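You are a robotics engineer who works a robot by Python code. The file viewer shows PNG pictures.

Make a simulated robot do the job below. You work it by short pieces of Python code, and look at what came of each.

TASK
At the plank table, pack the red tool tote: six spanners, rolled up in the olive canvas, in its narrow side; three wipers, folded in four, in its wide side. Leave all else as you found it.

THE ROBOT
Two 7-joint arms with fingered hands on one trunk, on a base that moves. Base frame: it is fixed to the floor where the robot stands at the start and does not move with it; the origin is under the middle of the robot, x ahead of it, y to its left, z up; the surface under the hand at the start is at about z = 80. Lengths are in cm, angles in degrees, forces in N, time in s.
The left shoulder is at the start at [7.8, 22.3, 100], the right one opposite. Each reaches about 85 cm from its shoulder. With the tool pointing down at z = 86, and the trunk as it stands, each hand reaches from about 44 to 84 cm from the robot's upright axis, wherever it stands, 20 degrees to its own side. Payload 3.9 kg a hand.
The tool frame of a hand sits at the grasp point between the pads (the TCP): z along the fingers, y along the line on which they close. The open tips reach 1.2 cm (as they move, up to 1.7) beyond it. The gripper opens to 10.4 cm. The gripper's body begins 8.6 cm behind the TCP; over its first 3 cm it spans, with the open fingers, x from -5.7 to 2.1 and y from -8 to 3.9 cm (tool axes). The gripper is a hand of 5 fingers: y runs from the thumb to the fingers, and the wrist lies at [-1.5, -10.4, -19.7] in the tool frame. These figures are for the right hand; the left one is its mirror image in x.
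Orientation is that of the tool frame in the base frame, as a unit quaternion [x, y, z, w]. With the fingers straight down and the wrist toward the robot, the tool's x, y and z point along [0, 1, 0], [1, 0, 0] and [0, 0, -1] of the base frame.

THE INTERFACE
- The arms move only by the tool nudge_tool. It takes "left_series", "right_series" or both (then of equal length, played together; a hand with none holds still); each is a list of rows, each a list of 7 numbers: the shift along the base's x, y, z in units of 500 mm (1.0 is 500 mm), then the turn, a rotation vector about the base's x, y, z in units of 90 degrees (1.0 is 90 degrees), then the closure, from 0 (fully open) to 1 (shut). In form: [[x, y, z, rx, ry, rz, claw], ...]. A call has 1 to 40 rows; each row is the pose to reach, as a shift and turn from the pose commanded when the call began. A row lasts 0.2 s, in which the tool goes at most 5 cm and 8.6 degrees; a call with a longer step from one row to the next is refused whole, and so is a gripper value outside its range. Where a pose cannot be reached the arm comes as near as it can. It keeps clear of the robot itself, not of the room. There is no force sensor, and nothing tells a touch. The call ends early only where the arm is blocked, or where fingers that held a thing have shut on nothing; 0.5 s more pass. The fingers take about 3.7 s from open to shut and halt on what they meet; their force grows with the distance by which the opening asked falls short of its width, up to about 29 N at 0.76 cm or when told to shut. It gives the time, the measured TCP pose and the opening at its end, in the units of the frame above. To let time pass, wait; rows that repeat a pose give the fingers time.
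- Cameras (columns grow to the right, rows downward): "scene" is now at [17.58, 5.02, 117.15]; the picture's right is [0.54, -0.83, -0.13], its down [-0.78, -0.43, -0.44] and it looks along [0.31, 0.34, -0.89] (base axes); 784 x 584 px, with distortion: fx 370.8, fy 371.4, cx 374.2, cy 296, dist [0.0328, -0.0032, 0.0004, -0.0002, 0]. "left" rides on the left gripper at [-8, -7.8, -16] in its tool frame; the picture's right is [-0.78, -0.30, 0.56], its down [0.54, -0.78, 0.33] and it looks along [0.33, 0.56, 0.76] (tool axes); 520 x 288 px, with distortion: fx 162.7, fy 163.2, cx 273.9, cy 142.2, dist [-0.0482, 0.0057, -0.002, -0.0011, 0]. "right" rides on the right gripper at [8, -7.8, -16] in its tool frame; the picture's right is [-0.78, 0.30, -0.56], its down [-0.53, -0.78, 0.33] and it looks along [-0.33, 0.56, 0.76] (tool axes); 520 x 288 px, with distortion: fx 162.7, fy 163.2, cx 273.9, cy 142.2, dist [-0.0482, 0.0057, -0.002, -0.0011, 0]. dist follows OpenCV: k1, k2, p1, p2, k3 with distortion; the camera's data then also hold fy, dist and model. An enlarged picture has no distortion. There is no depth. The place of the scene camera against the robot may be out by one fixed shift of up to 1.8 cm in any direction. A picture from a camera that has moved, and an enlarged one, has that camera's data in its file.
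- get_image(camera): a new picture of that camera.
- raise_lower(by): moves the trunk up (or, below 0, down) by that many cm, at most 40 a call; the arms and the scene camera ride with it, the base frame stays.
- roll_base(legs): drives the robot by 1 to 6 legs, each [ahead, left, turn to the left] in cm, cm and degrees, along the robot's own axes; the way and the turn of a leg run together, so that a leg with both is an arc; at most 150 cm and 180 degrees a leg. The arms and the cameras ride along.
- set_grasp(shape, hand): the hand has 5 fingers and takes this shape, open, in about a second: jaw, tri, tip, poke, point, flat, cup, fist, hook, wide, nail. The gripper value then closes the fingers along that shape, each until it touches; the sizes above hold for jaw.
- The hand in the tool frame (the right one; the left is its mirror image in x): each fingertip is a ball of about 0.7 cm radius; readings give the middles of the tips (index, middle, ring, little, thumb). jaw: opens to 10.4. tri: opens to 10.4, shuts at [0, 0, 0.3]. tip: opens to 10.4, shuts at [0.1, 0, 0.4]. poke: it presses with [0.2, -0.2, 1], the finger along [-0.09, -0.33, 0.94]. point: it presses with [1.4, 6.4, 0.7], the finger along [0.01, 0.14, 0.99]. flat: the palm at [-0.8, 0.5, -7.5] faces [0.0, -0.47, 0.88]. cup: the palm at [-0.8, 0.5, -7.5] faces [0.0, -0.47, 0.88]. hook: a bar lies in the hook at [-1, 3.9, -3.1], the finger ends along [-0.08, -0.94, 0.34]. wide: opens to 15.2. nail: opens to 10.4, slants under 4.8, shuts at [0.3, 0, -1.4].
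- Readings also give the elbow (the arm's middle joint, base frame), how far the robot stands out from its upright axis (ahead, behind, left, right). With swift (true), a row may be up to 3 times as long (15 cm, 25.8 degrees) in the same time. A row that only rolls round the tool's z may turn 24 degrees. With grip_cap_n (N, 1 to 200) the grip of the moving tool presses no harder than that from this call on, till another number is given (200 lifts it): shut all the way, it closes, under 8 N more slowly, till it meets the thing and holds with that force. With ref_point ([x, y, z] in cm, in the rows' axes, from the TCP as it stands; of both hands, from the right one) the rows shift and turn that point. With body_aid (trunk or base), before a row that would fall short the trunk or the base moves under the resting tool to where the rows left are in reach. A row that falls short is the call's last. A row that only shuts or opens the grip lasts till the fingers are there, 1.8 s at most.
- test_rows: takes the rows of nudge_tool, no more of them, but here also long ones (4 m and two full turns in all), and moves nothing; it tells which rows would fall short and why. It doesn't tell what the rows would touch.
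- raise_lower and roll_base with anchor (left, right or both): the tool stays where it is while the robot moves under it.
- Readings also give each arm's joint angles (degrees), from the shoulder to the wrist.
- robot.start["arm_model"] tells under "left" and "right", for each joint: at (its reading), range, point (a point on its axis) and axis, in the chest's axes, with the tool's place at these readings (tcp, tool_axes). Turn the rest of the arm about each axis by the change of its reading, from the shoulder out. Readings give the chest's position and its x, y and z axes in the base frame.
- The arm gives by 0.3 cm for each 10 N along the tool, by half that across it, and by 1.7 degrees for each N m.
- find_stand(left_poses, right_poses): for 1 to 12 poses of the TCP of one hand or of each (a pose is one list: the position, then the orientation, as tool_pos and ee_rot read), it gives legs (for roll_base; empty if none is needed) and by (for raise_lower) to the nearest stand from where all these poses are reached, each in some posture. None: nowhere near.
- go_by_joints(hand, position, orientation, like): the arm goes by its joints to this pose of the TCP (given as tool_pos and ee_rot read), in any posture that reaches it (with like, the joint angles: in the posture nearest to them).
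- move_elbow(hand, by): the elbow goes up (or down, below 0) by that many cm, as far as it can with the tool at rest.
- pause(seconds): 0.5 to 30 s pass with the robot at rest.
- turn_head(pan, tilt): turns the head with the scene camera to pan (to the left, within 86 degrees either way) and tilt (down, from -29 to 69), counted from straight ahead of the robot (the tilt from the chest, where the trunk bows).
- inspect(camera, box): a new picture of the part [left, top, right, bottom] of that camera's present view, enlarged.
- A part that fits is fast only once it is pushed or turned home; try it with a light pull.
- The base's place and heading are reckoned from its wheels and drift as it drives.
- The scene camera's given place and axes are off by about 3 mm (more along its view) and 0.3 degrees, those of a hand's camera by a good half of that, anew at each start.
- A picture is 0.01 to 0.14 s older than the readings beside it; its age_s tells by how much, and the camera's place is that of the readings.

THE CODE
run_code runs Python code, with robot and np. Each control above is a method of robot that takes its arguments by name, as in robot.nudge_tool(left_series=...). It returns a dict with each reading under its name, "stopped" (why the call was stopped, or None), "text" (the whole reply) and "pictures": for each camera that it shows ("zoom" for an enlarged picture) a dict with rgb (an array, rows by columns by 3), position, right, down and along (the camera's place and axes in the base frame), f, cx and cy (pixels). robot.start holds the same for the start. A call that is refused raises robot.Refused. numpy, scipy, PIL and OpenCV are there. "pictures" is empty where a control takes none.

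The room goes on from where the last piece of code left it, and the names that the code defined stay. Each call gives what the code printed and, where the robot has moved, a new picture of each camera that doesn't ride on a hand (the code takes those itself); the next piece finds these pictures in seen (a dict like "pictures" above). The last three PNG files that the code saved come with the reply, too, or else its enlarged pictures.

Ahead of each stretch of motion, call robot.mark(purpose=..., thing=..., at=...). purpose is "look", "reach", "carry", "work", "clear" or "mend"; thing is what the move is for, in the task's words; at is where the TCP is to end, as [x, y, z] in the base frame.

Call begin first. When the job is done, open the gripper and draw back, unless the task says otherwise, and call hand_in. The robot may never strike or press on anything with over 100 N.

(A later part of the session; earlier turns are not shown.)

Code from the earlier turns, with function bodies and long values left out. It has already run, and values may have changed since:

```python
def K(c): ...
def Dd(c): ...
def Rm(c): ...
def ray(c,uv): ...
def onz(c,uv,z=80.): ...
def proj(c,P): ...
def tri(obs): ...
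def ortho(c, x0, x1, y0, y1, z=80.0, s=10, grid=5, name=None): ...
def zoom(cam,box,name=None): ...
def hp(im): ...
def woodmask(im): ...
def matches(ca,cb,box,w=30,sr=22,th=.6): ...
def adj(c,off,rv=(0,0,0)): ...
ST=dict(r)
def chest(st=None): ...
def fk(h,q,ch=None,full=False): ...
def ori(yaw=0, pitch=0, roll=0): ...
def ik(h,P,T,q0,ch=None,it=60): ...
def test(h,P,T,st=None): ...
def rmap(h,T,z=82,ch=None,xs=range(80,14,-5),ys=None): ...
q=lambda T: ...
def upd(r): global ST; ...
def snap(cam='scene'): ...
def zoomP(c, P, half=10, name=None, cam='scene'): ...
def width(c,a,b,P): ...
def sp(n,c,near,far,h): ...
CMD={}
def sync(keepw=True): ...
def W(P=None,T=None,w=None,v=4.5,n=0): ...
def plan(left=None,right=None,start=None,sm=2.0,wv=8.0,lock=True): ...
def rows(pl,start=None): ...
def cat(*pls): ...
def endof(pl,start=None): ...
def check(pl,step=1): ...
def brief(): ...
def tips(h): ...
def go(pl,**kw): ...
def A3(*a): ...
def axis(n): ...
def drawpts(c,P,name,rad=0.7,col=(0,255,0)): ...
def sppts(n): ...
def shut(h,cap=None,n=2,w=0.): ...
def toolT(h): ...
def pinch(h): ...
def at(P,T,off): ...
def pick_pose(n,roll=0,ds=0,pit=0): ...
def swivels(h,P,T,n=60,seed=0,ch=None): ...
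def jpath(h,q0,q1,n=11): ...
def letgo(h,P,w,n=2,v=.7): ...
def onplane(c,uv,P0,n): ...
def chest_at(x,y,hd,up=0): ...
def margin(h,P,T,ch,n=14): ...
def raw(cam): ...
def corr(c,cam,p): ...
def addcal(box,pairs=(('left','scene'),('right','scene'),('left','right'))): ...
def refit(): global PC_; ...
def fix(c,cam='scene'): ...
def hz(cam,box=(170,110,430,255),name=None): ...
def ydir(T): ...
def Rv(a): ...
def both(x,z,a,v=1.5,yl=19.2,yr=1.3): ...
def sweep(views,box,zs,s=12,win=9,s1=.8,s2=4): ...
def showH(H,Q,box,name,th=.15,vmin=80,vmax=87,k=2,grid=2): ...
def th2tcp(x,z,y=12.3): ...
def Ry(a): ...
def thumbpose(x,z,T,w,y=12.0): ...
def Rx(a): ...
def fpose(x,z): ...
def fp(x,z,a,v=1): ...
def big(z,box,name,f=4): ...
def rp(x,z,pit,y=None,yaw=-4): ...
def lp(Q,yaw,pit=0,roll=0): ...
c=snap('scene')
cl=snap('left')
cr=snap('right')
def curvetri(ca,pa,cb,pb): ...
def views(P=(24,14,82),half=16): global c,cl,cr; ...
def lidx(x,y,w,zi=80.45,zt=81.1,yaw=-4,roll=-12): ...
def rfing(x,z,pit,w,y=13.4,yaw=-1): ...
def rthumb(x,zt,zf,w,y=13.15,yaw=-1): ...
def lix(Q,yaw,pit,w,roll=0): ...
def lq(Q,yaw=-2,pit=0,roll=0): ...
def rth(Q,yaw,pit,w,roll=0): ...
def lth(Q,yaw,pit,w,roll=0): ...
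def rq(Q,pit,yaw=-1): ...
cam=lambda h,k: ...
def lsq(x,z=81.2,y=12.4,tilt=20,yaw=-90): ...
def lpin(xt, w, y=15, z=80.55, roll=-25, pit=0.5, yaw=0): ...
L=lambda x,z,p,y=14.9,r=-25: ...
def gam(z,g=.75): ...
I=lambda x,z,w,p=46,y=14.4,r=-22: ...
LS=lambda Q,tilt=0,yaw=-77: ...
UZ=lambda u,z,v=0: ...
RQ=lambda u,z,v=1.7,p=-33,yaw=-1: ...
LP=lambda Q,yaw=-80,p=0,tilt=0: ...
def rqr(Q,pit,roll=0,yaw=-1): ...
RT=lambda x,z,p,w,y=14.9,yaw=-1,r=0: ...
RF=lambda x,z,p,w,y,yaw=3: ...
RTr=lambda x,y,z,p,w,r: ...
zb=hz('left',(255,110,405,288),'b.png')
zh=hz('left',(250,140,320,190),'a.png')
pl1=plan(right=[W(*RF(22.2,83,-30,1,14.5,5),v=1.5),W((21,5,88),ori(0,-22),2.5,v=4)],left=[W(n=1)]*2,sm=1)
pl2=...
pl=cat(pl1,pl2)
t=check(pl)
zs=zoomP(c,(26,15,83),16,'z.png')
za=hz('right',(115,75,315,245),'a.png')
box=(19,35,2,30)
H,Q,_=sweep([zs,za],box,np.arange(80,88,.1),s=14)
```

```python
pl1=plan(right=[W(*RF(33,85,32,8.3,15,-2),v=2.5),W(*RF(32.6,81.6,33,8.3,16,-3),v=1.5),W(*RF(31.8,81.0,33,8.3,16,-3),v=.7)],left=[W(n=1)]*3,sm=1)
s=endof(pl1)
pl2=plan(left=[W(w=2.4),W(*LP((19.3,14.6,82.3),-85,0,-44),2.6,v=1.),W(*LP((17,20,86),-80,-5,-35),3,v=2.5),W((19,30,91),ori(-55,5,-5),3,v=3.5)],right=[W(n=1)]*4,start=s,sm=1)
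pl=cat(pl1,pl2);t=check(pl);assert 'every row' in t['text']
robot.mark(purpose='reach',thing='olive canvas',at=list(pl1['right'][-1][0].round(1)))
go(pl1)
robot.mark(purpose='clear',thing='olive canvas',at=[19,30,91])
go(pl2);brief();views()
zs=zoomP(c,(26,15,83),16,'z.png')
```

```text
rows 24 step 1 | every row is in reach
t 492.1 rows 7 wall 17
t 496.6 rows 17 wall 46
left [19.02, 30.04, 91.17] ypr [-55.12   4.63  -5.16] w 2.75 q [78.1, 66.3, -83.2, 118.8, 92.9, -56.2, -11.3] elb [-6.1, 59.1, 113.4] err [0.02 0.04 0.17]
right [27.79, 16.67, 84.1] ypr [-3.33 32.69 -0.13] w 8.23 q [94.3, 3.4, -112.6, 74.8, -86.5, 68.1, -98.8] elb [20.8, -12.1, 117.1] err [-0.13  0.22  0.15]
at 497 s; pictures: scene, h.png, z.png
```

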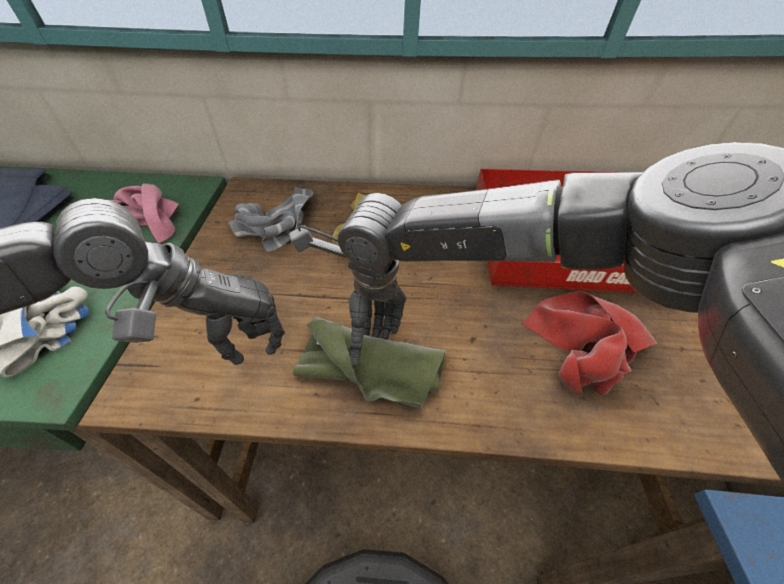

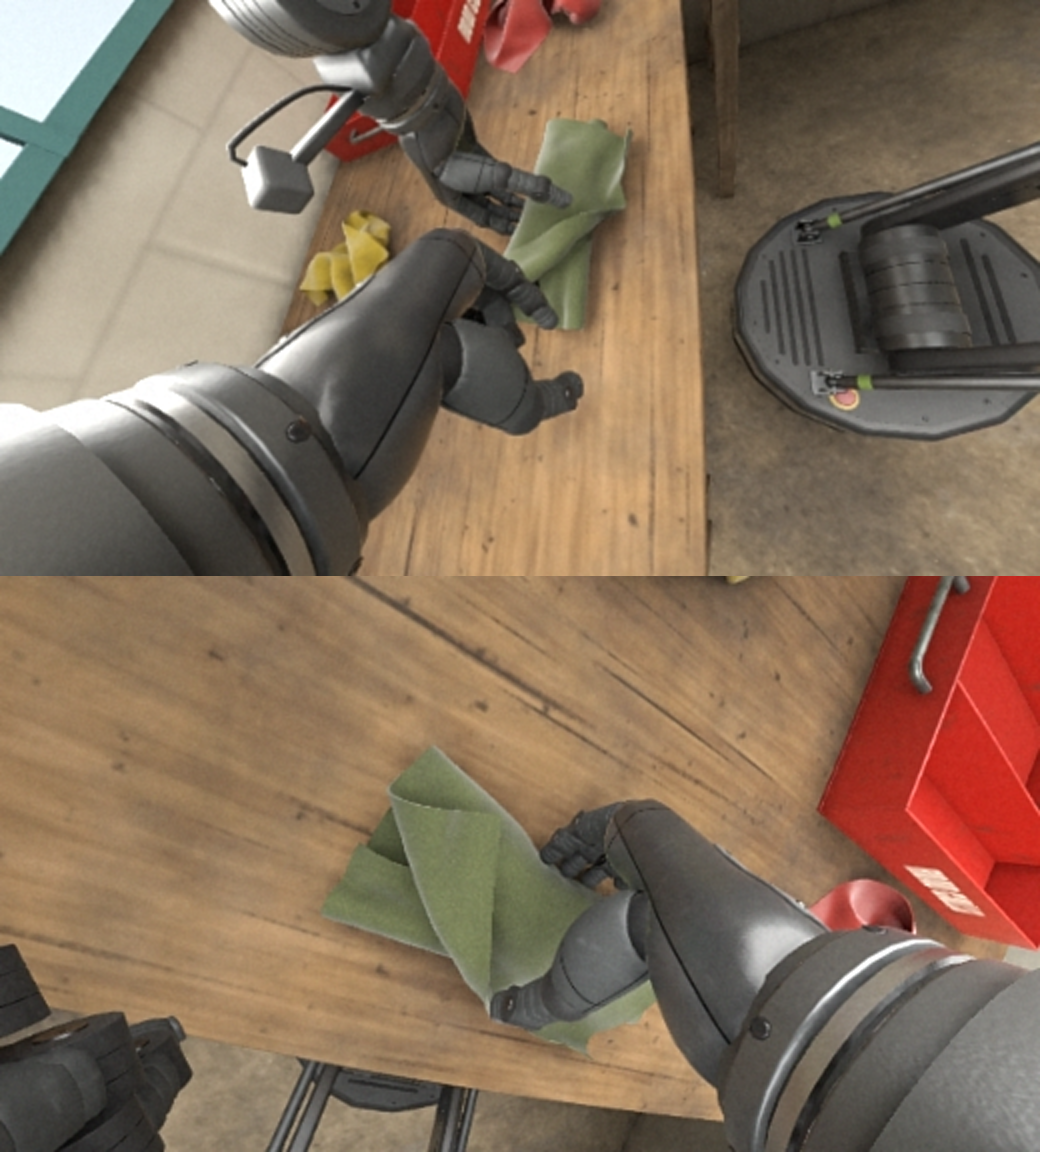

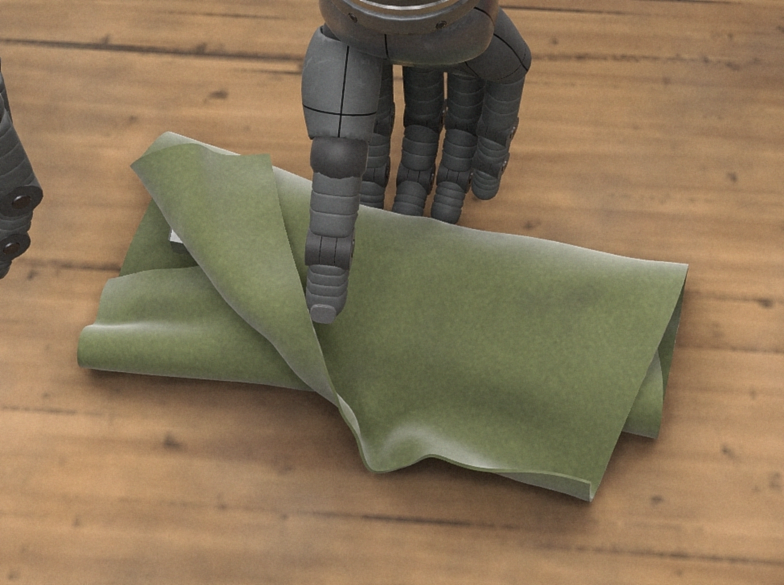

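```python
zl=zoomP(c,(28,22,83),8,'z.png')
za=hz('right',(150,75,310,225),'a.png');big(za,(0,0,za['rgb'].shape[1],za['rgb'].shape[0]),'a.png',2)
box=(19,35,12,30)
H,Q,_=sweep([zl,za],box,np.arange(80,88,.1),s=16);showH(H,Q,box,'d.png',.15,80,87,2,1)
print(cr['position'])
```

```text
[ 30.35  24.52 101.96]
at 497 s; pictures: z.png, a.png, d.png
```

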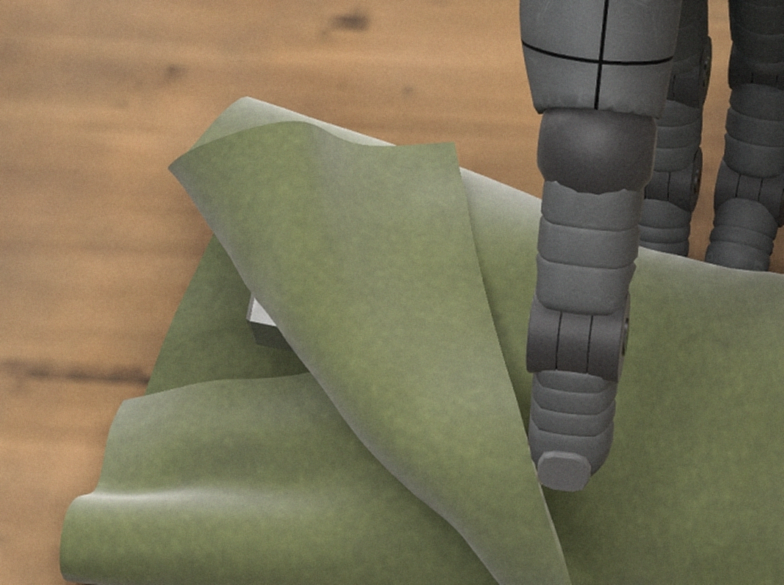

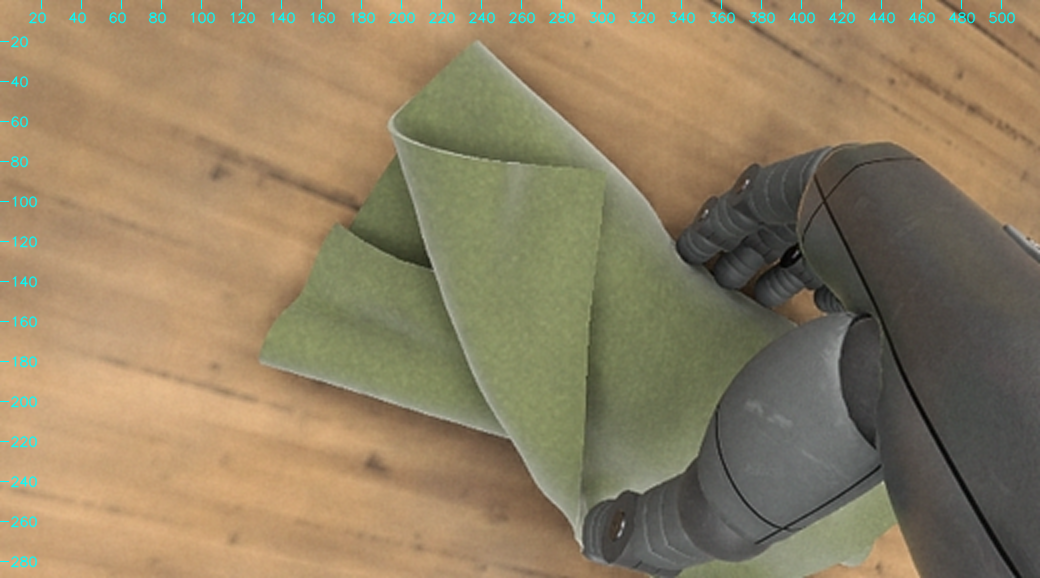

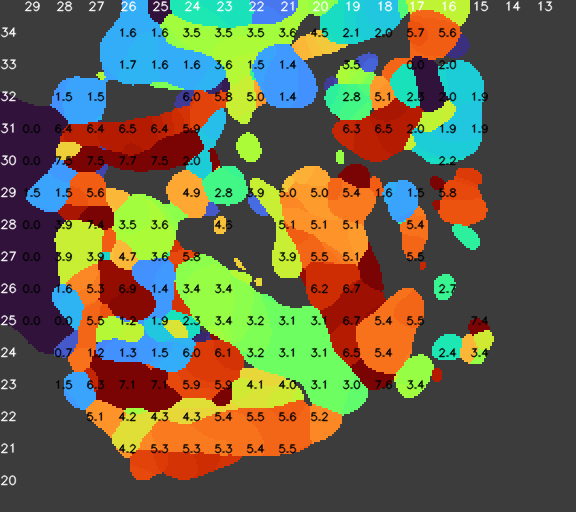

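```python
print('corner',tri([(zl,(455,142)),(za,(302,85))]),'far left',tri([(zl,(246,97)),(za,(238,19))]),'fold end',tri([(zl,(168,166)),(za,(194,62))]))
print('side');curvetri(zl,[(220,138),(260,127),(300,121),(340,133),(390,146)],za,[(195,64),(205,70),(225,76),(245,79),(270,82),(302,85)])
print('edge');curvetri(zl,[(470,220),(490,320),(520,420)],za,[(302,85),(298,120),(294,160),(292,200),(290,240)])
for uv in [(260,42),(300,80),(330,112),(385,158)]: print('far sil',onz(za,uv,81.6).round(1))
for uv in [(130,180),(190,199),(250,218)]: print('near sil',onz(za,uv,80.8).round(1))
```

```text
corner (array([31.98, 21.7 , 83.2 ]), [0.02369458925084009, 0.023694589250844417]) far left (array([33.43, 26.89, 81.73]), [0.09041213849702015, 0.09041213849703947]) fold end (array([29.91, 27.35, 83.64]), [0.02816524440359072, 0.028165244403586323])
side
(220, 138) [30.  26.1 84.8] 0.0
(260, 127) [30.2 25.3 85.1] 0.0
(300, 121) [30.6 24.5 85. ] 0.0
(340, 133) [30.9 23.8 84.3] 0.0
(390, 146) [31.3 23.  83.5] 0.01
edge
(470, 220) [29.4 20.7 84.2] 0.0
(490, 320) [25.6 19.2 86.4] 0.0
(520, 420) [23.9 18.2 85.7] 0.02
far sil [33.  25.1 81.6]
far sil [32.3 21.7 81.6]
far sil [31.6 18.8 81.6]
far sil [30.8 13.3 81.6]
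near sil [21.6 27.4 80.8]
near sil [22.  23.8 80.8]
near sil [22.3 19.7 80.8]
at 497 s; pictures: none, as the robot has not moved
```

```python
IX=lambda x,y,z,p=45,r=-43,yaw=0,w=2.6:(*lix((x,y,z),yaw,p,w,r),w)
pl=plan(left=[W(*IX(30,32,89,32,-30,-12),v=3.5),W(*IX(34.6,26,84.3),v=2.5),W(*IX(32.8,24.9,83.5),v=1.2),W(*IX(30.2,24.6,83.8),v=1.),W(*IX(29.7,23.7,85.4),v=1.),W(*IX(28.6,23.7,86.8),v=1.),W(*IX(26.6,24.6,87.2),v=1.2),W(*IX(24.3,25.9,86),v=1.2),W(*IX(22.3,27,84.2),v=1.2),W(*IX(20.5,31,88,38,-35),v=2.5)],sm=1.2)
t=check(pl);rc=cam('right',CMD['right'])
print([np.linalg.norm(cam('left',a)-rc).round(1) for a in pl['left']])
assert 'every row' in t['text']
robot.mark(purpose='work',thing='olive canvas',at=list(pl['left'][-2][0].round(1)))
go(pl);brief();views()
zs=zoomP(c,(26,15,83),16,'z.png')
```

```text
rows 30 step 1 | every row is in reach
[np.float64(21.8), np.float64(19.6), np.float64(17.5), np.float64(15.5), np.float64(13.7), np.float64(12.4), np.float64(11.6), np.float64(11.6), np.float64(11.2), np.float64(10.8), np.float64(11.0), np.float64(11.5), np.float64(10.8), np.float64(9.7), np.float64(8.9), np.float64(8.1), np.float64(7.5), np.float64(7.3), np.float64(7.2), np.float64(7.3), np.float64(7.3), np.float64(7.5), np.float64(7.5), np.float64(7.7), np.float64(7.9), np.float64(8.2), np.float64(8.8), np.float64(10.3), np.float64(12.4), np.float64(13.4)]
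t 503.1 rows 30 wall 63
left [19.04, 31.2, 89.58] ypr [  0.02  38.   -35.07] w 2.53 q [77.2, 65.3, -86.6, 106.2, 102.9, -63.7, 49.6] elb [-5.7, 58.9, 112.9] err [-0.03 -0.01  0.09]
right [27.81, 16.66, 84.09] ypr [-3.22 32.79 -0.02] w 8.26 q [94.3, 3.4, -112.6, 74.7, -86.5, 68.2, -98.9] elb [20.8, -12.1, 117.1] err [-0.11  0.21  0.14]
at 503 s; pictures: scene, h.png, z.png
```

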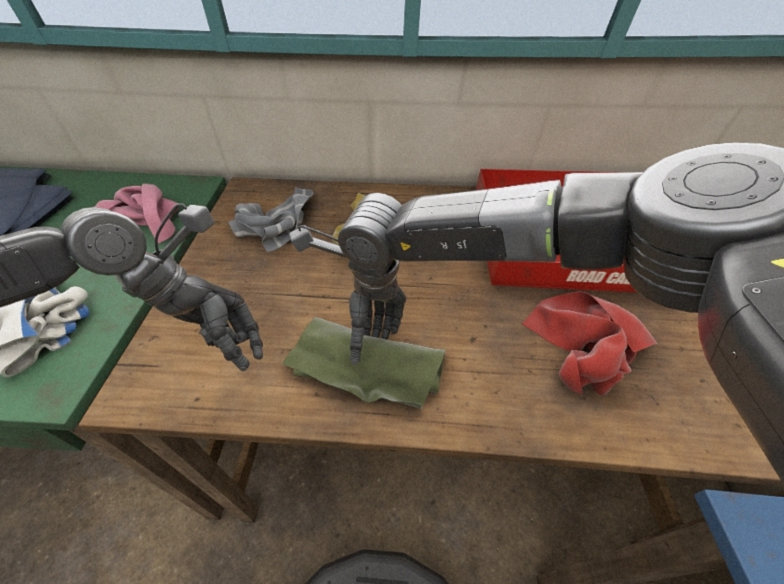

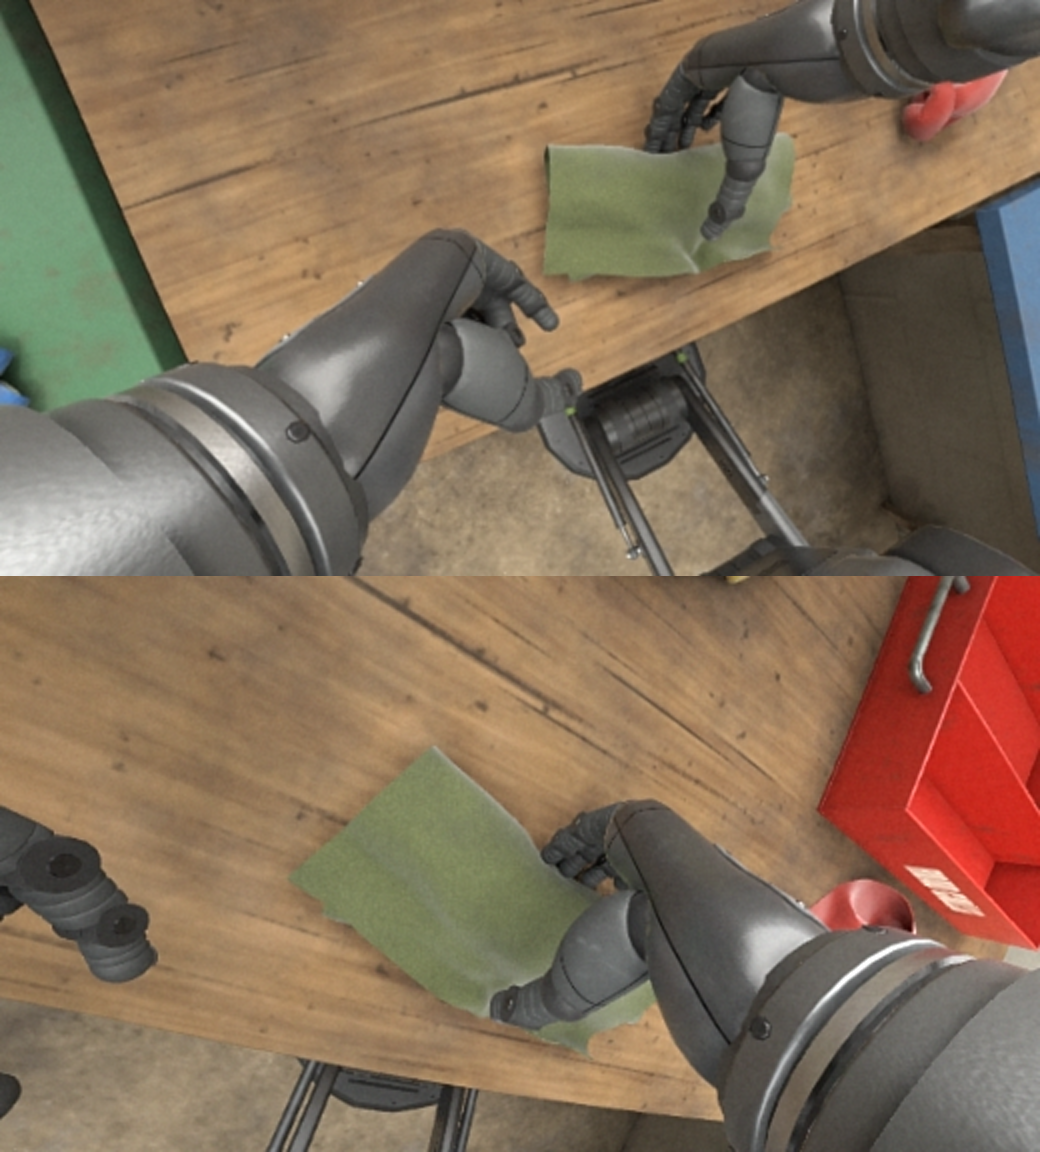

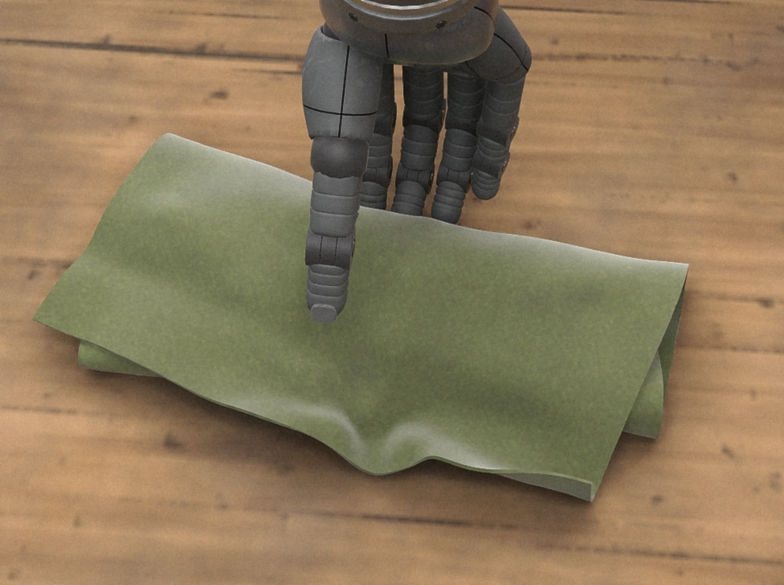

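```python
views()
brief()
print(tips('right'))
from PIL import Image
Image.fromarray(c['rgb']).save('s.png')
big(cl,(100,0,420,288),'l.png',3)
```

```text
left [19.04, 31.2, 89.58] ypr [  0.02  38.   -35.07] w 2.53 q [77.2, 65.3, -86.6, 106.2, 102.9, -63.7, 49.6] elb [-5.7, 58.9, 112.9] err [-0.03 -0.01  0.09]
right [27.81, 16.66, 84.09] ypr [-3.22 32.79 -0.02] w 8.26 q [94.3, 3.4, -112.6, 74.7, -86.5, 68.2, -98.9] elb [20.8, -12.1, 117.1] err [-0.11  0.21  0.14]
[[31.71 17.   81.14]
 [31.51 15.36 81.21]
 [31.93 13.64 81.36]
 [32.6  12.14 82.67]
 [23.56 16.95 86.5 ]]
at 503 s; pictures: h.png, s.png, l.png
```

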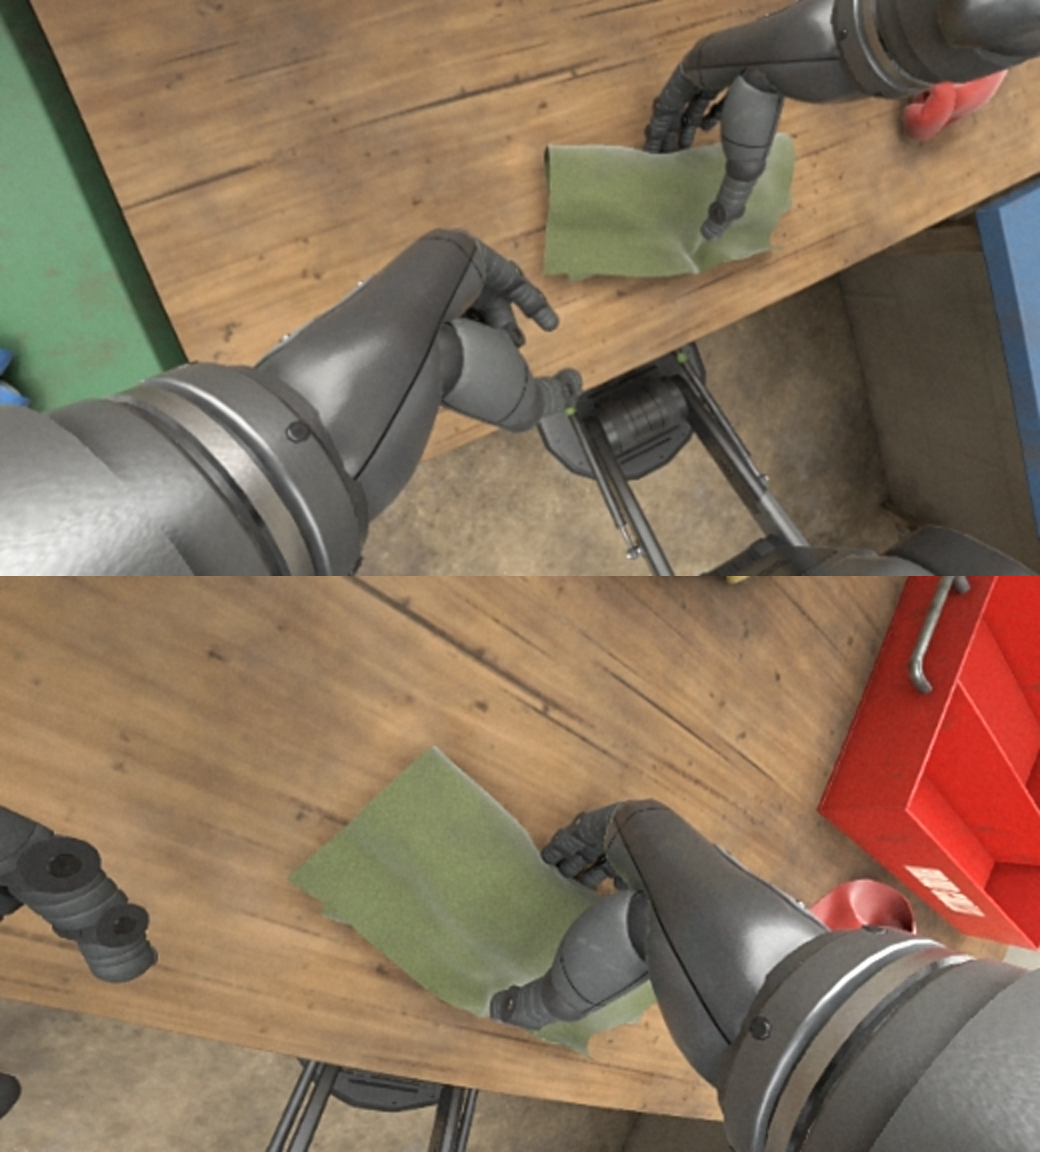

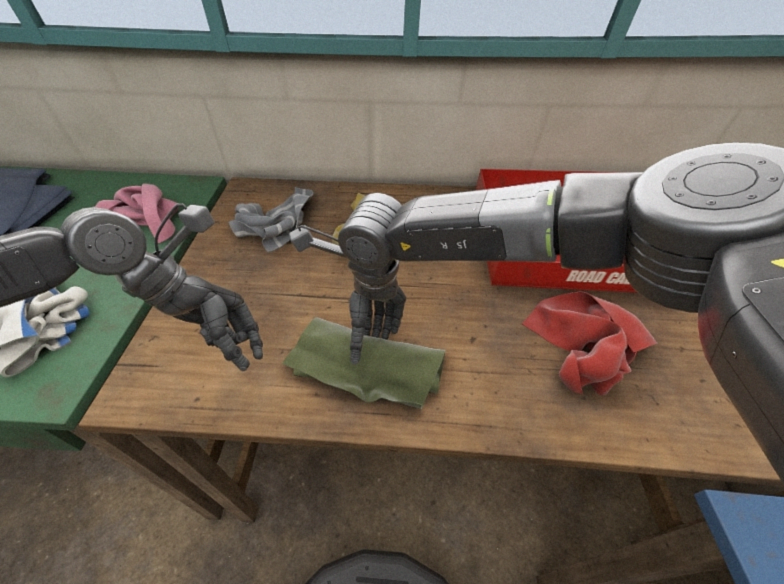

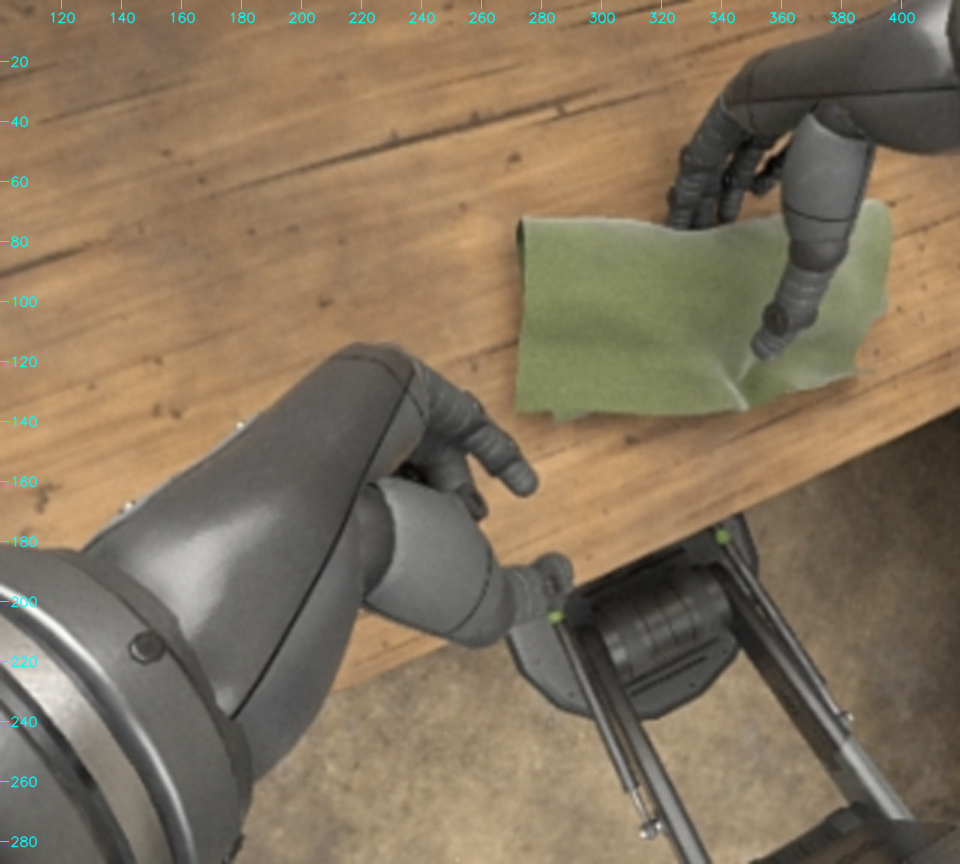

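```python
for p in [33,20,10,5,0]:
    for w in [8.3,7.5]:
        P,T,w_=RF(31.8,81.0,p,w,16,-3)
        th=P+T@np.array([0,-(w/2+0.75),0.25]) if isinstance(T,np.ndarray) else P+T.apply([0,-(w/2+0.75),0.25])
        print(p,w,np.round(P,2),np.round(th,2))
```

```text
33 8.3 [27.92 16.45 83.95] [23.68 16.68 86.4 ]
33 7.5 [28.26 16.44 83.73] [24.35 16.64 85.97]
20 8.3 [27.36 16.48 82.99] [22.68 16.73 84.44]
20 7.5 [27.74 16.46 82.86] [23.43 16.69 84.16]
10 8.3 [27.08 16.5  82.19] [22.22 16.75 82.8 ]
10 7.5 [27.48 16.48 82.12] [23.01 16.71 82.66]
5 8.3 [27.   16.5  81.77] [22.1  16.76 81.95]
5 7.5 [27.4  16.48 81.74] [22.9  16.72 81.88]
0 8.3 [26.95 16.5  81.35] [22.06 16.76 81.1 ]
0 7.5 [27.35 16.48 81.35] [22.86 16.72 81.1 ]
at 503 s; pictures: none, as the robot has not moved
```

```python
robot.mark(purpose="reach",thing="canvas roll with the spanners",at=[27,16.5,81.4])
pl=plan(right=[W(*RF(31.8,81.0,22,8.5,16,-3),v=3),W(*RF(31.8,81.0,10,8.4,16,-3),v=3),W(*RF(31.8,81.0,1,8.2,16,-3),v=3)],wv=5)
print(check(pl)['text'][:200])
go(pl)
views(); brief(); print(tips('right'))
big(cl,(240,40,420,170),'l.png',5)
zoomP(c,[26,16,82],16,'z.png')
```

```text
rows 9 step 1 | every row is in reach
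every row is in reach
right fingertips at the last pose, as now bent (base frame): [[31.8, 17.0, 81.1], [31.6, 15.3, 81.1], [31.7, 13.6, 81.5], [31.7, 12.1, 83.0], [22.0, 16.9, 81.4]]
t 505.4 rows 9 wall 52
left [19.03, 31.19, 89.57] ypr [ -0.14  38.07 -35.24] w 2.53 q [77.4, 65.3, -86.5, 106.2, 103.1, -63.9, 49.7] elb [-5.6, 58.9, 112.8] err [-0.04 -0.02  0.08]
right [26.83, 16.68, 81.6] ypr [-3.    1.05 -0.11] w 8.19 q [93.2, 0.9, -118.6, 96.7, -128.5, 76.1, -60.4] elb [20.7, -10.8, 116.1] err [-0.18  0.18  0.17]
[[31.69 16.99 81.13]
 [31.68 15.34 81.14]
 [31.6  13.62 81.53]
 [31.54 12.16 83.07]
 [21.94 16.99 81.41]]
at 505 s; pictures: scene, h.png, l.png, z.png
```

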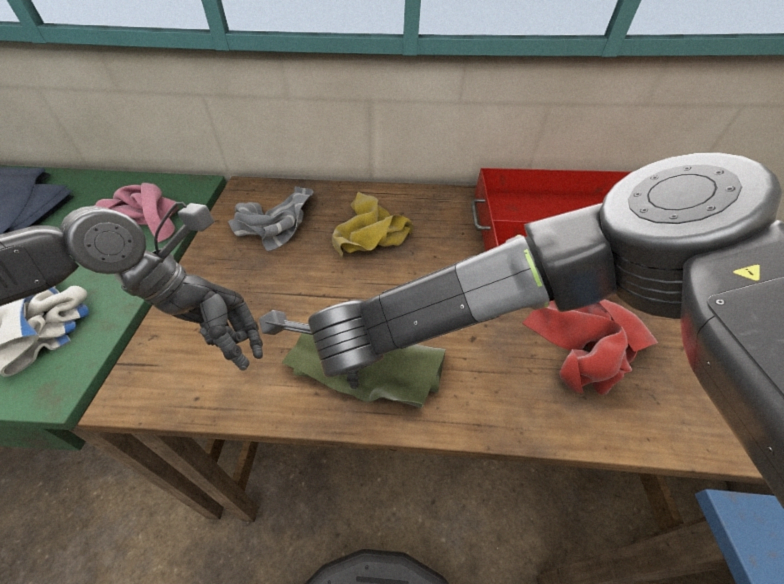

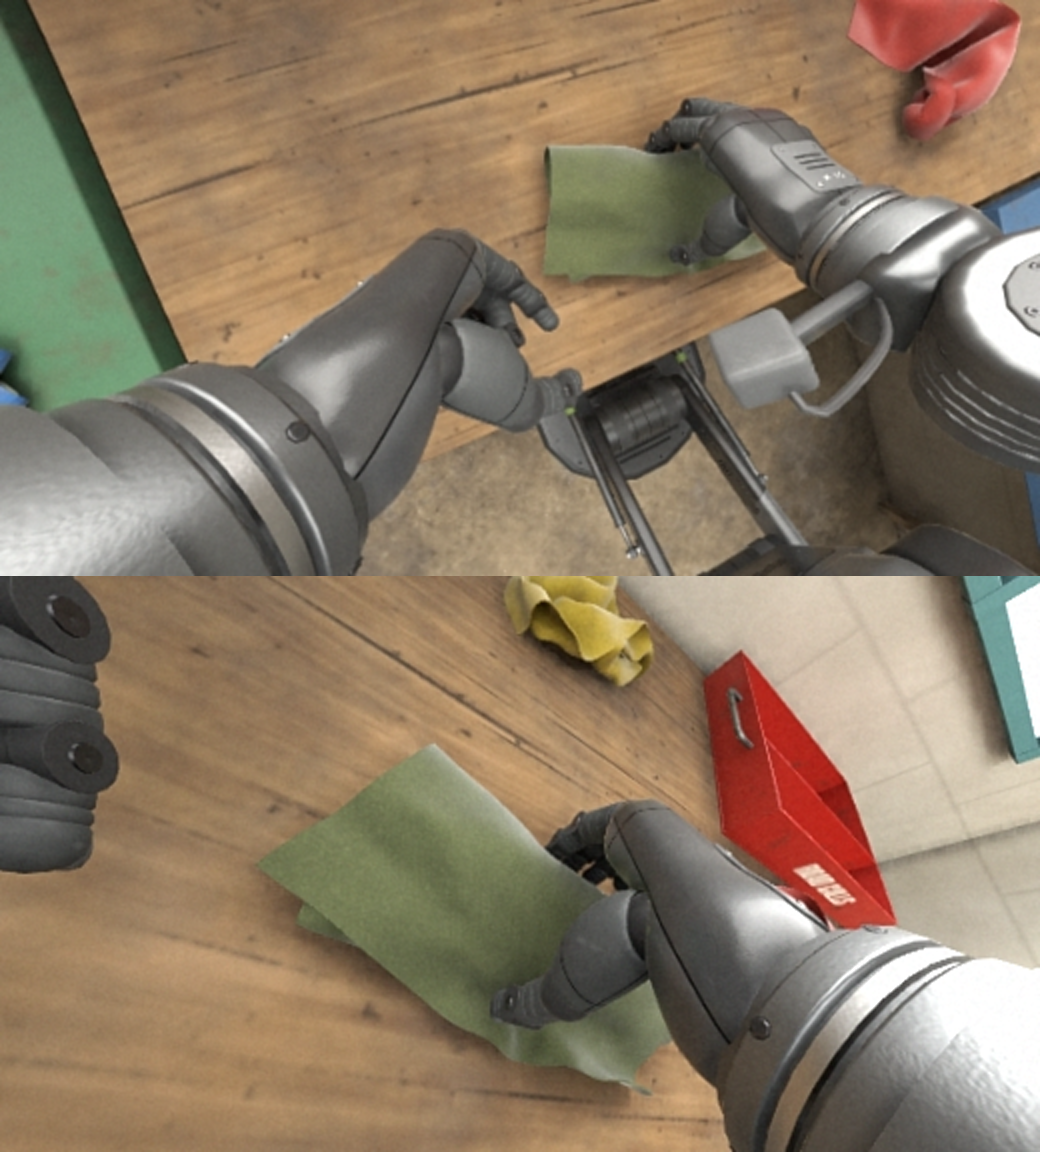

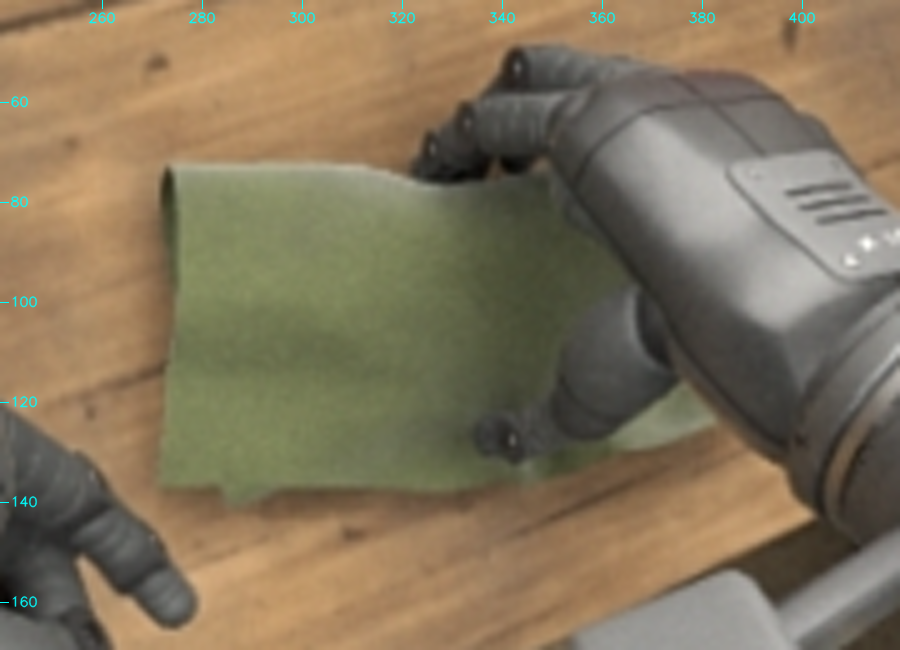

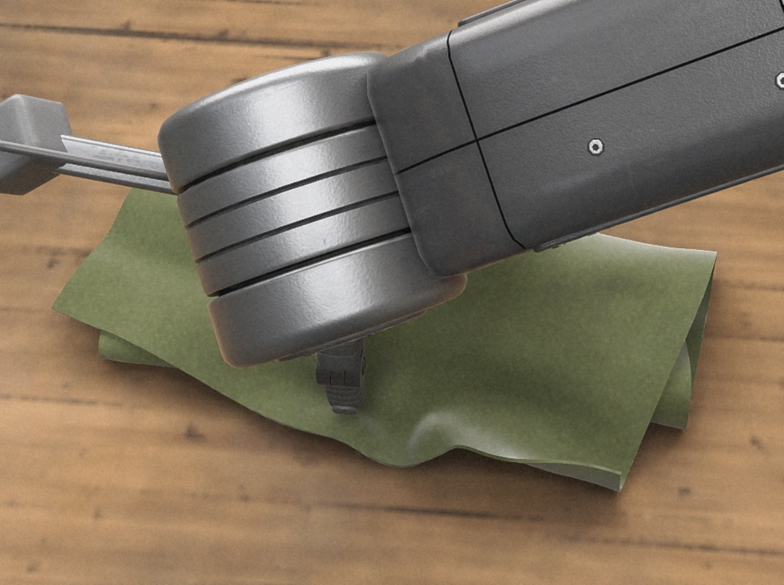

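```python
robot.mark(purpose="work",thing="canvas roll with the spanners",at=[29.2,16.4,81.3])
ws=[7.6,7.0,6.4,5.8,5.2,4.7,4.2]
pl=plan(right=[W(*RF(31.8,80.95,-0.5,w,16,-3),v=3,n=1) for w in ws],sm=0)
print(len(pl['right']) if isinstance(pl,dict) and 'right' in pl else type(pl))
go(pl,grip_cap_n=16)
views(); brief(); print(tips('right'))
big(cl,(240,40,420,170),'l.png',5)
zoomP(c,[26,16,82],16,'z.png')
```

```text
8
t 507.5 rows 8 wall 55
left [19.07, 31.19, 89.54] ypr [ -0.2   38.22 -35.26] w 2.53 q [77.4, 65.2, -86.5, 106.1, 103.1, -64.0, 49.6] elb [-5.6, 58.9, 112.7] err [ 0.   -0.02  0.05]
right [28.85, 16.59, 81.4] ypr [-3.08 -0.4   0.25] w 4.58 q [93.0, 1.1, -119.3, 94.0, -129.7, 74.3, -61.7] elb [20.7, -10.9, 116.0] err [-0.14  0.19  0.12]
[[32.14 17.03 80.99]
 [32.02 15.36 81.08]
 [31.84 13.59 81.45]
 [31.91 12.2  82.6 ]
 [26.49 16.78 81.19]]
at 508 s; pictures: scene, h.png, l.png, z.png
```

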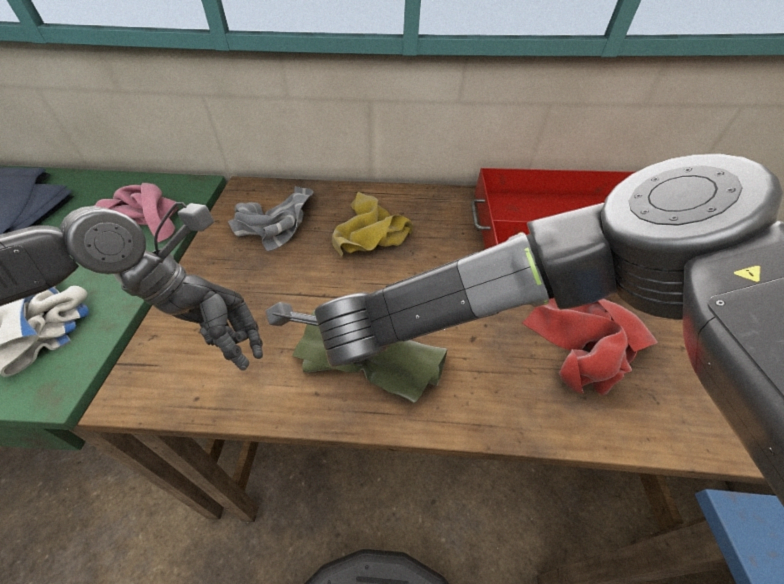

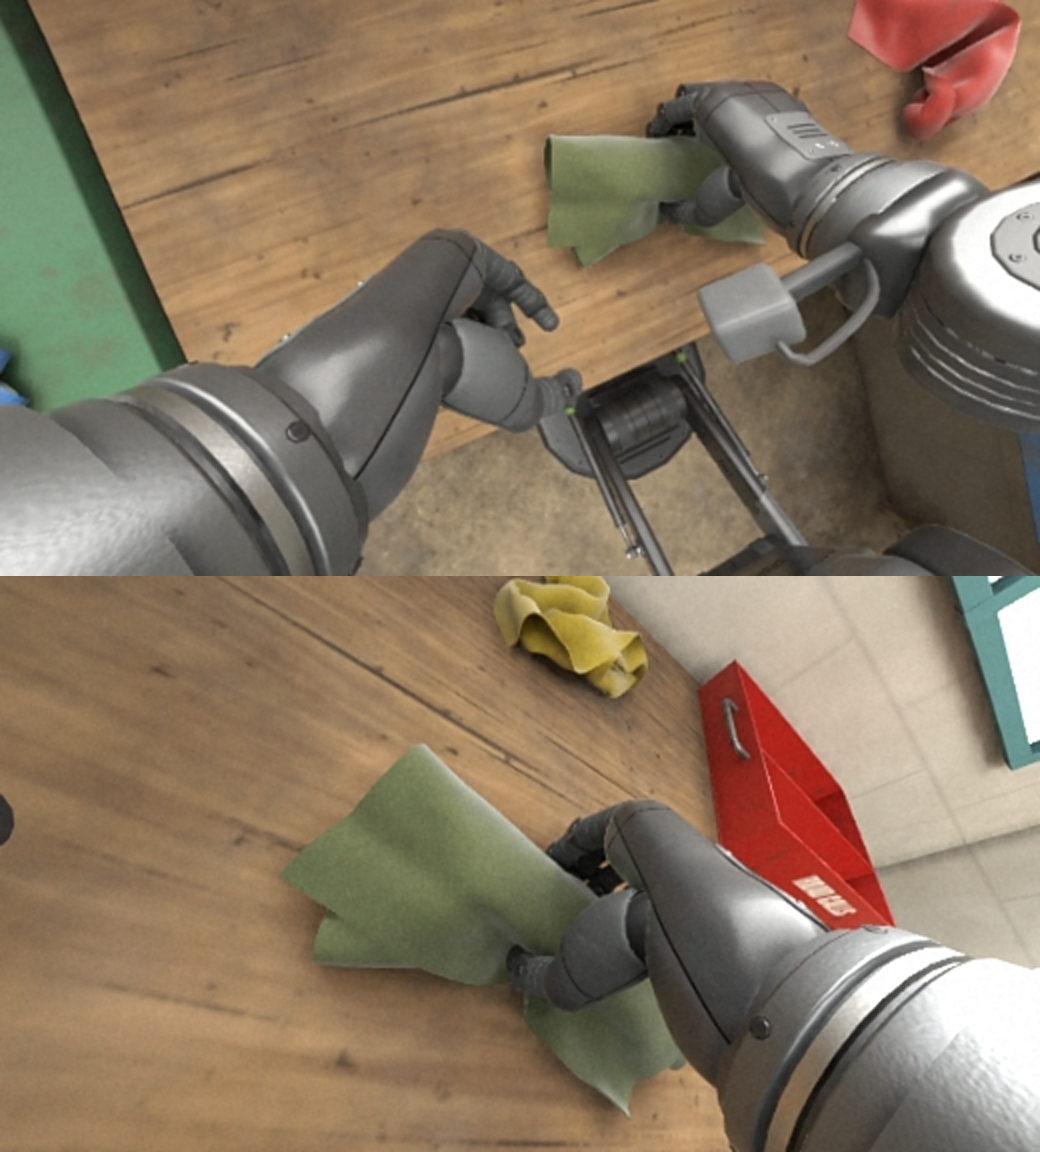

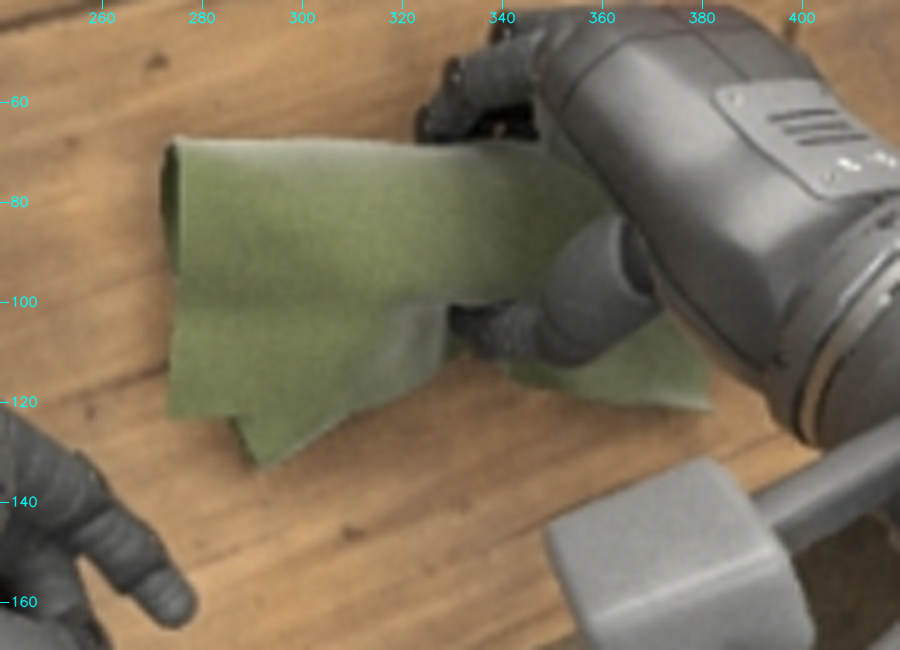

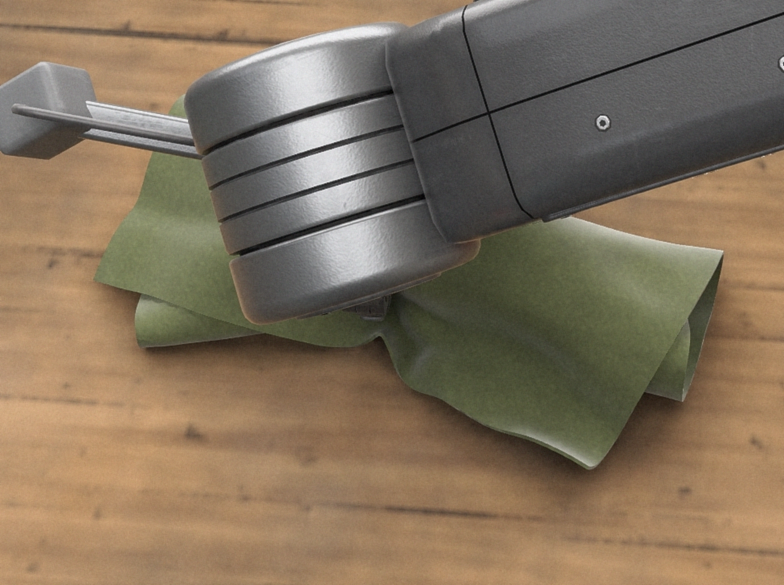

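```python
robot.mark(purpose="work",thing="canvas roll with the spanners",at=[28.9,16.5,81.3])
P,T,w=CMD['right']
pl=plan(right=[W(P,T,3.6,n=1),W(P,T,3.0,n=1),W(P,T,2.4,n=1),W(P,T,1.8,n=1)],sm=0)
go(pl,grip_cap_n=16)
views(); brief(); print(tips('right'))
big(cl,(240,40,420,170),'l.png',5)
zoomP(c,[28,16,82],16,'z.png')
```

```text
t 509.6 rows 5 wall 16
left [19.02, 31.19, 89.57] ypr [ -0.14  38.15 -35.16] w 2.53 q [77.4, 65.3, -86.5, 106.2, 103.1, -63.9, 49.6] elb [-5.6, 58.9, 112.8] err [-0.05 -0.02  0.08]
right [28.87, 16.57, 81.47] ypr [-3.   -0.48  0.17] w 3.92 q [93.1, 1.2, -119.3, 94.0, -129.8, 74.3, -61.7] elb [20.7, -10.9, 116.0] err [-0.12  0.17  0.19]
[[31.65 17.   81.06]
 [31.53 15.35 81.14]
 [31.33 13.62 81.56]
 [31.01 12.23 82.64]
 [26.18 16.74 81.11]]
at 510 s; pictures: scene, h.png, l.png, z.png
```

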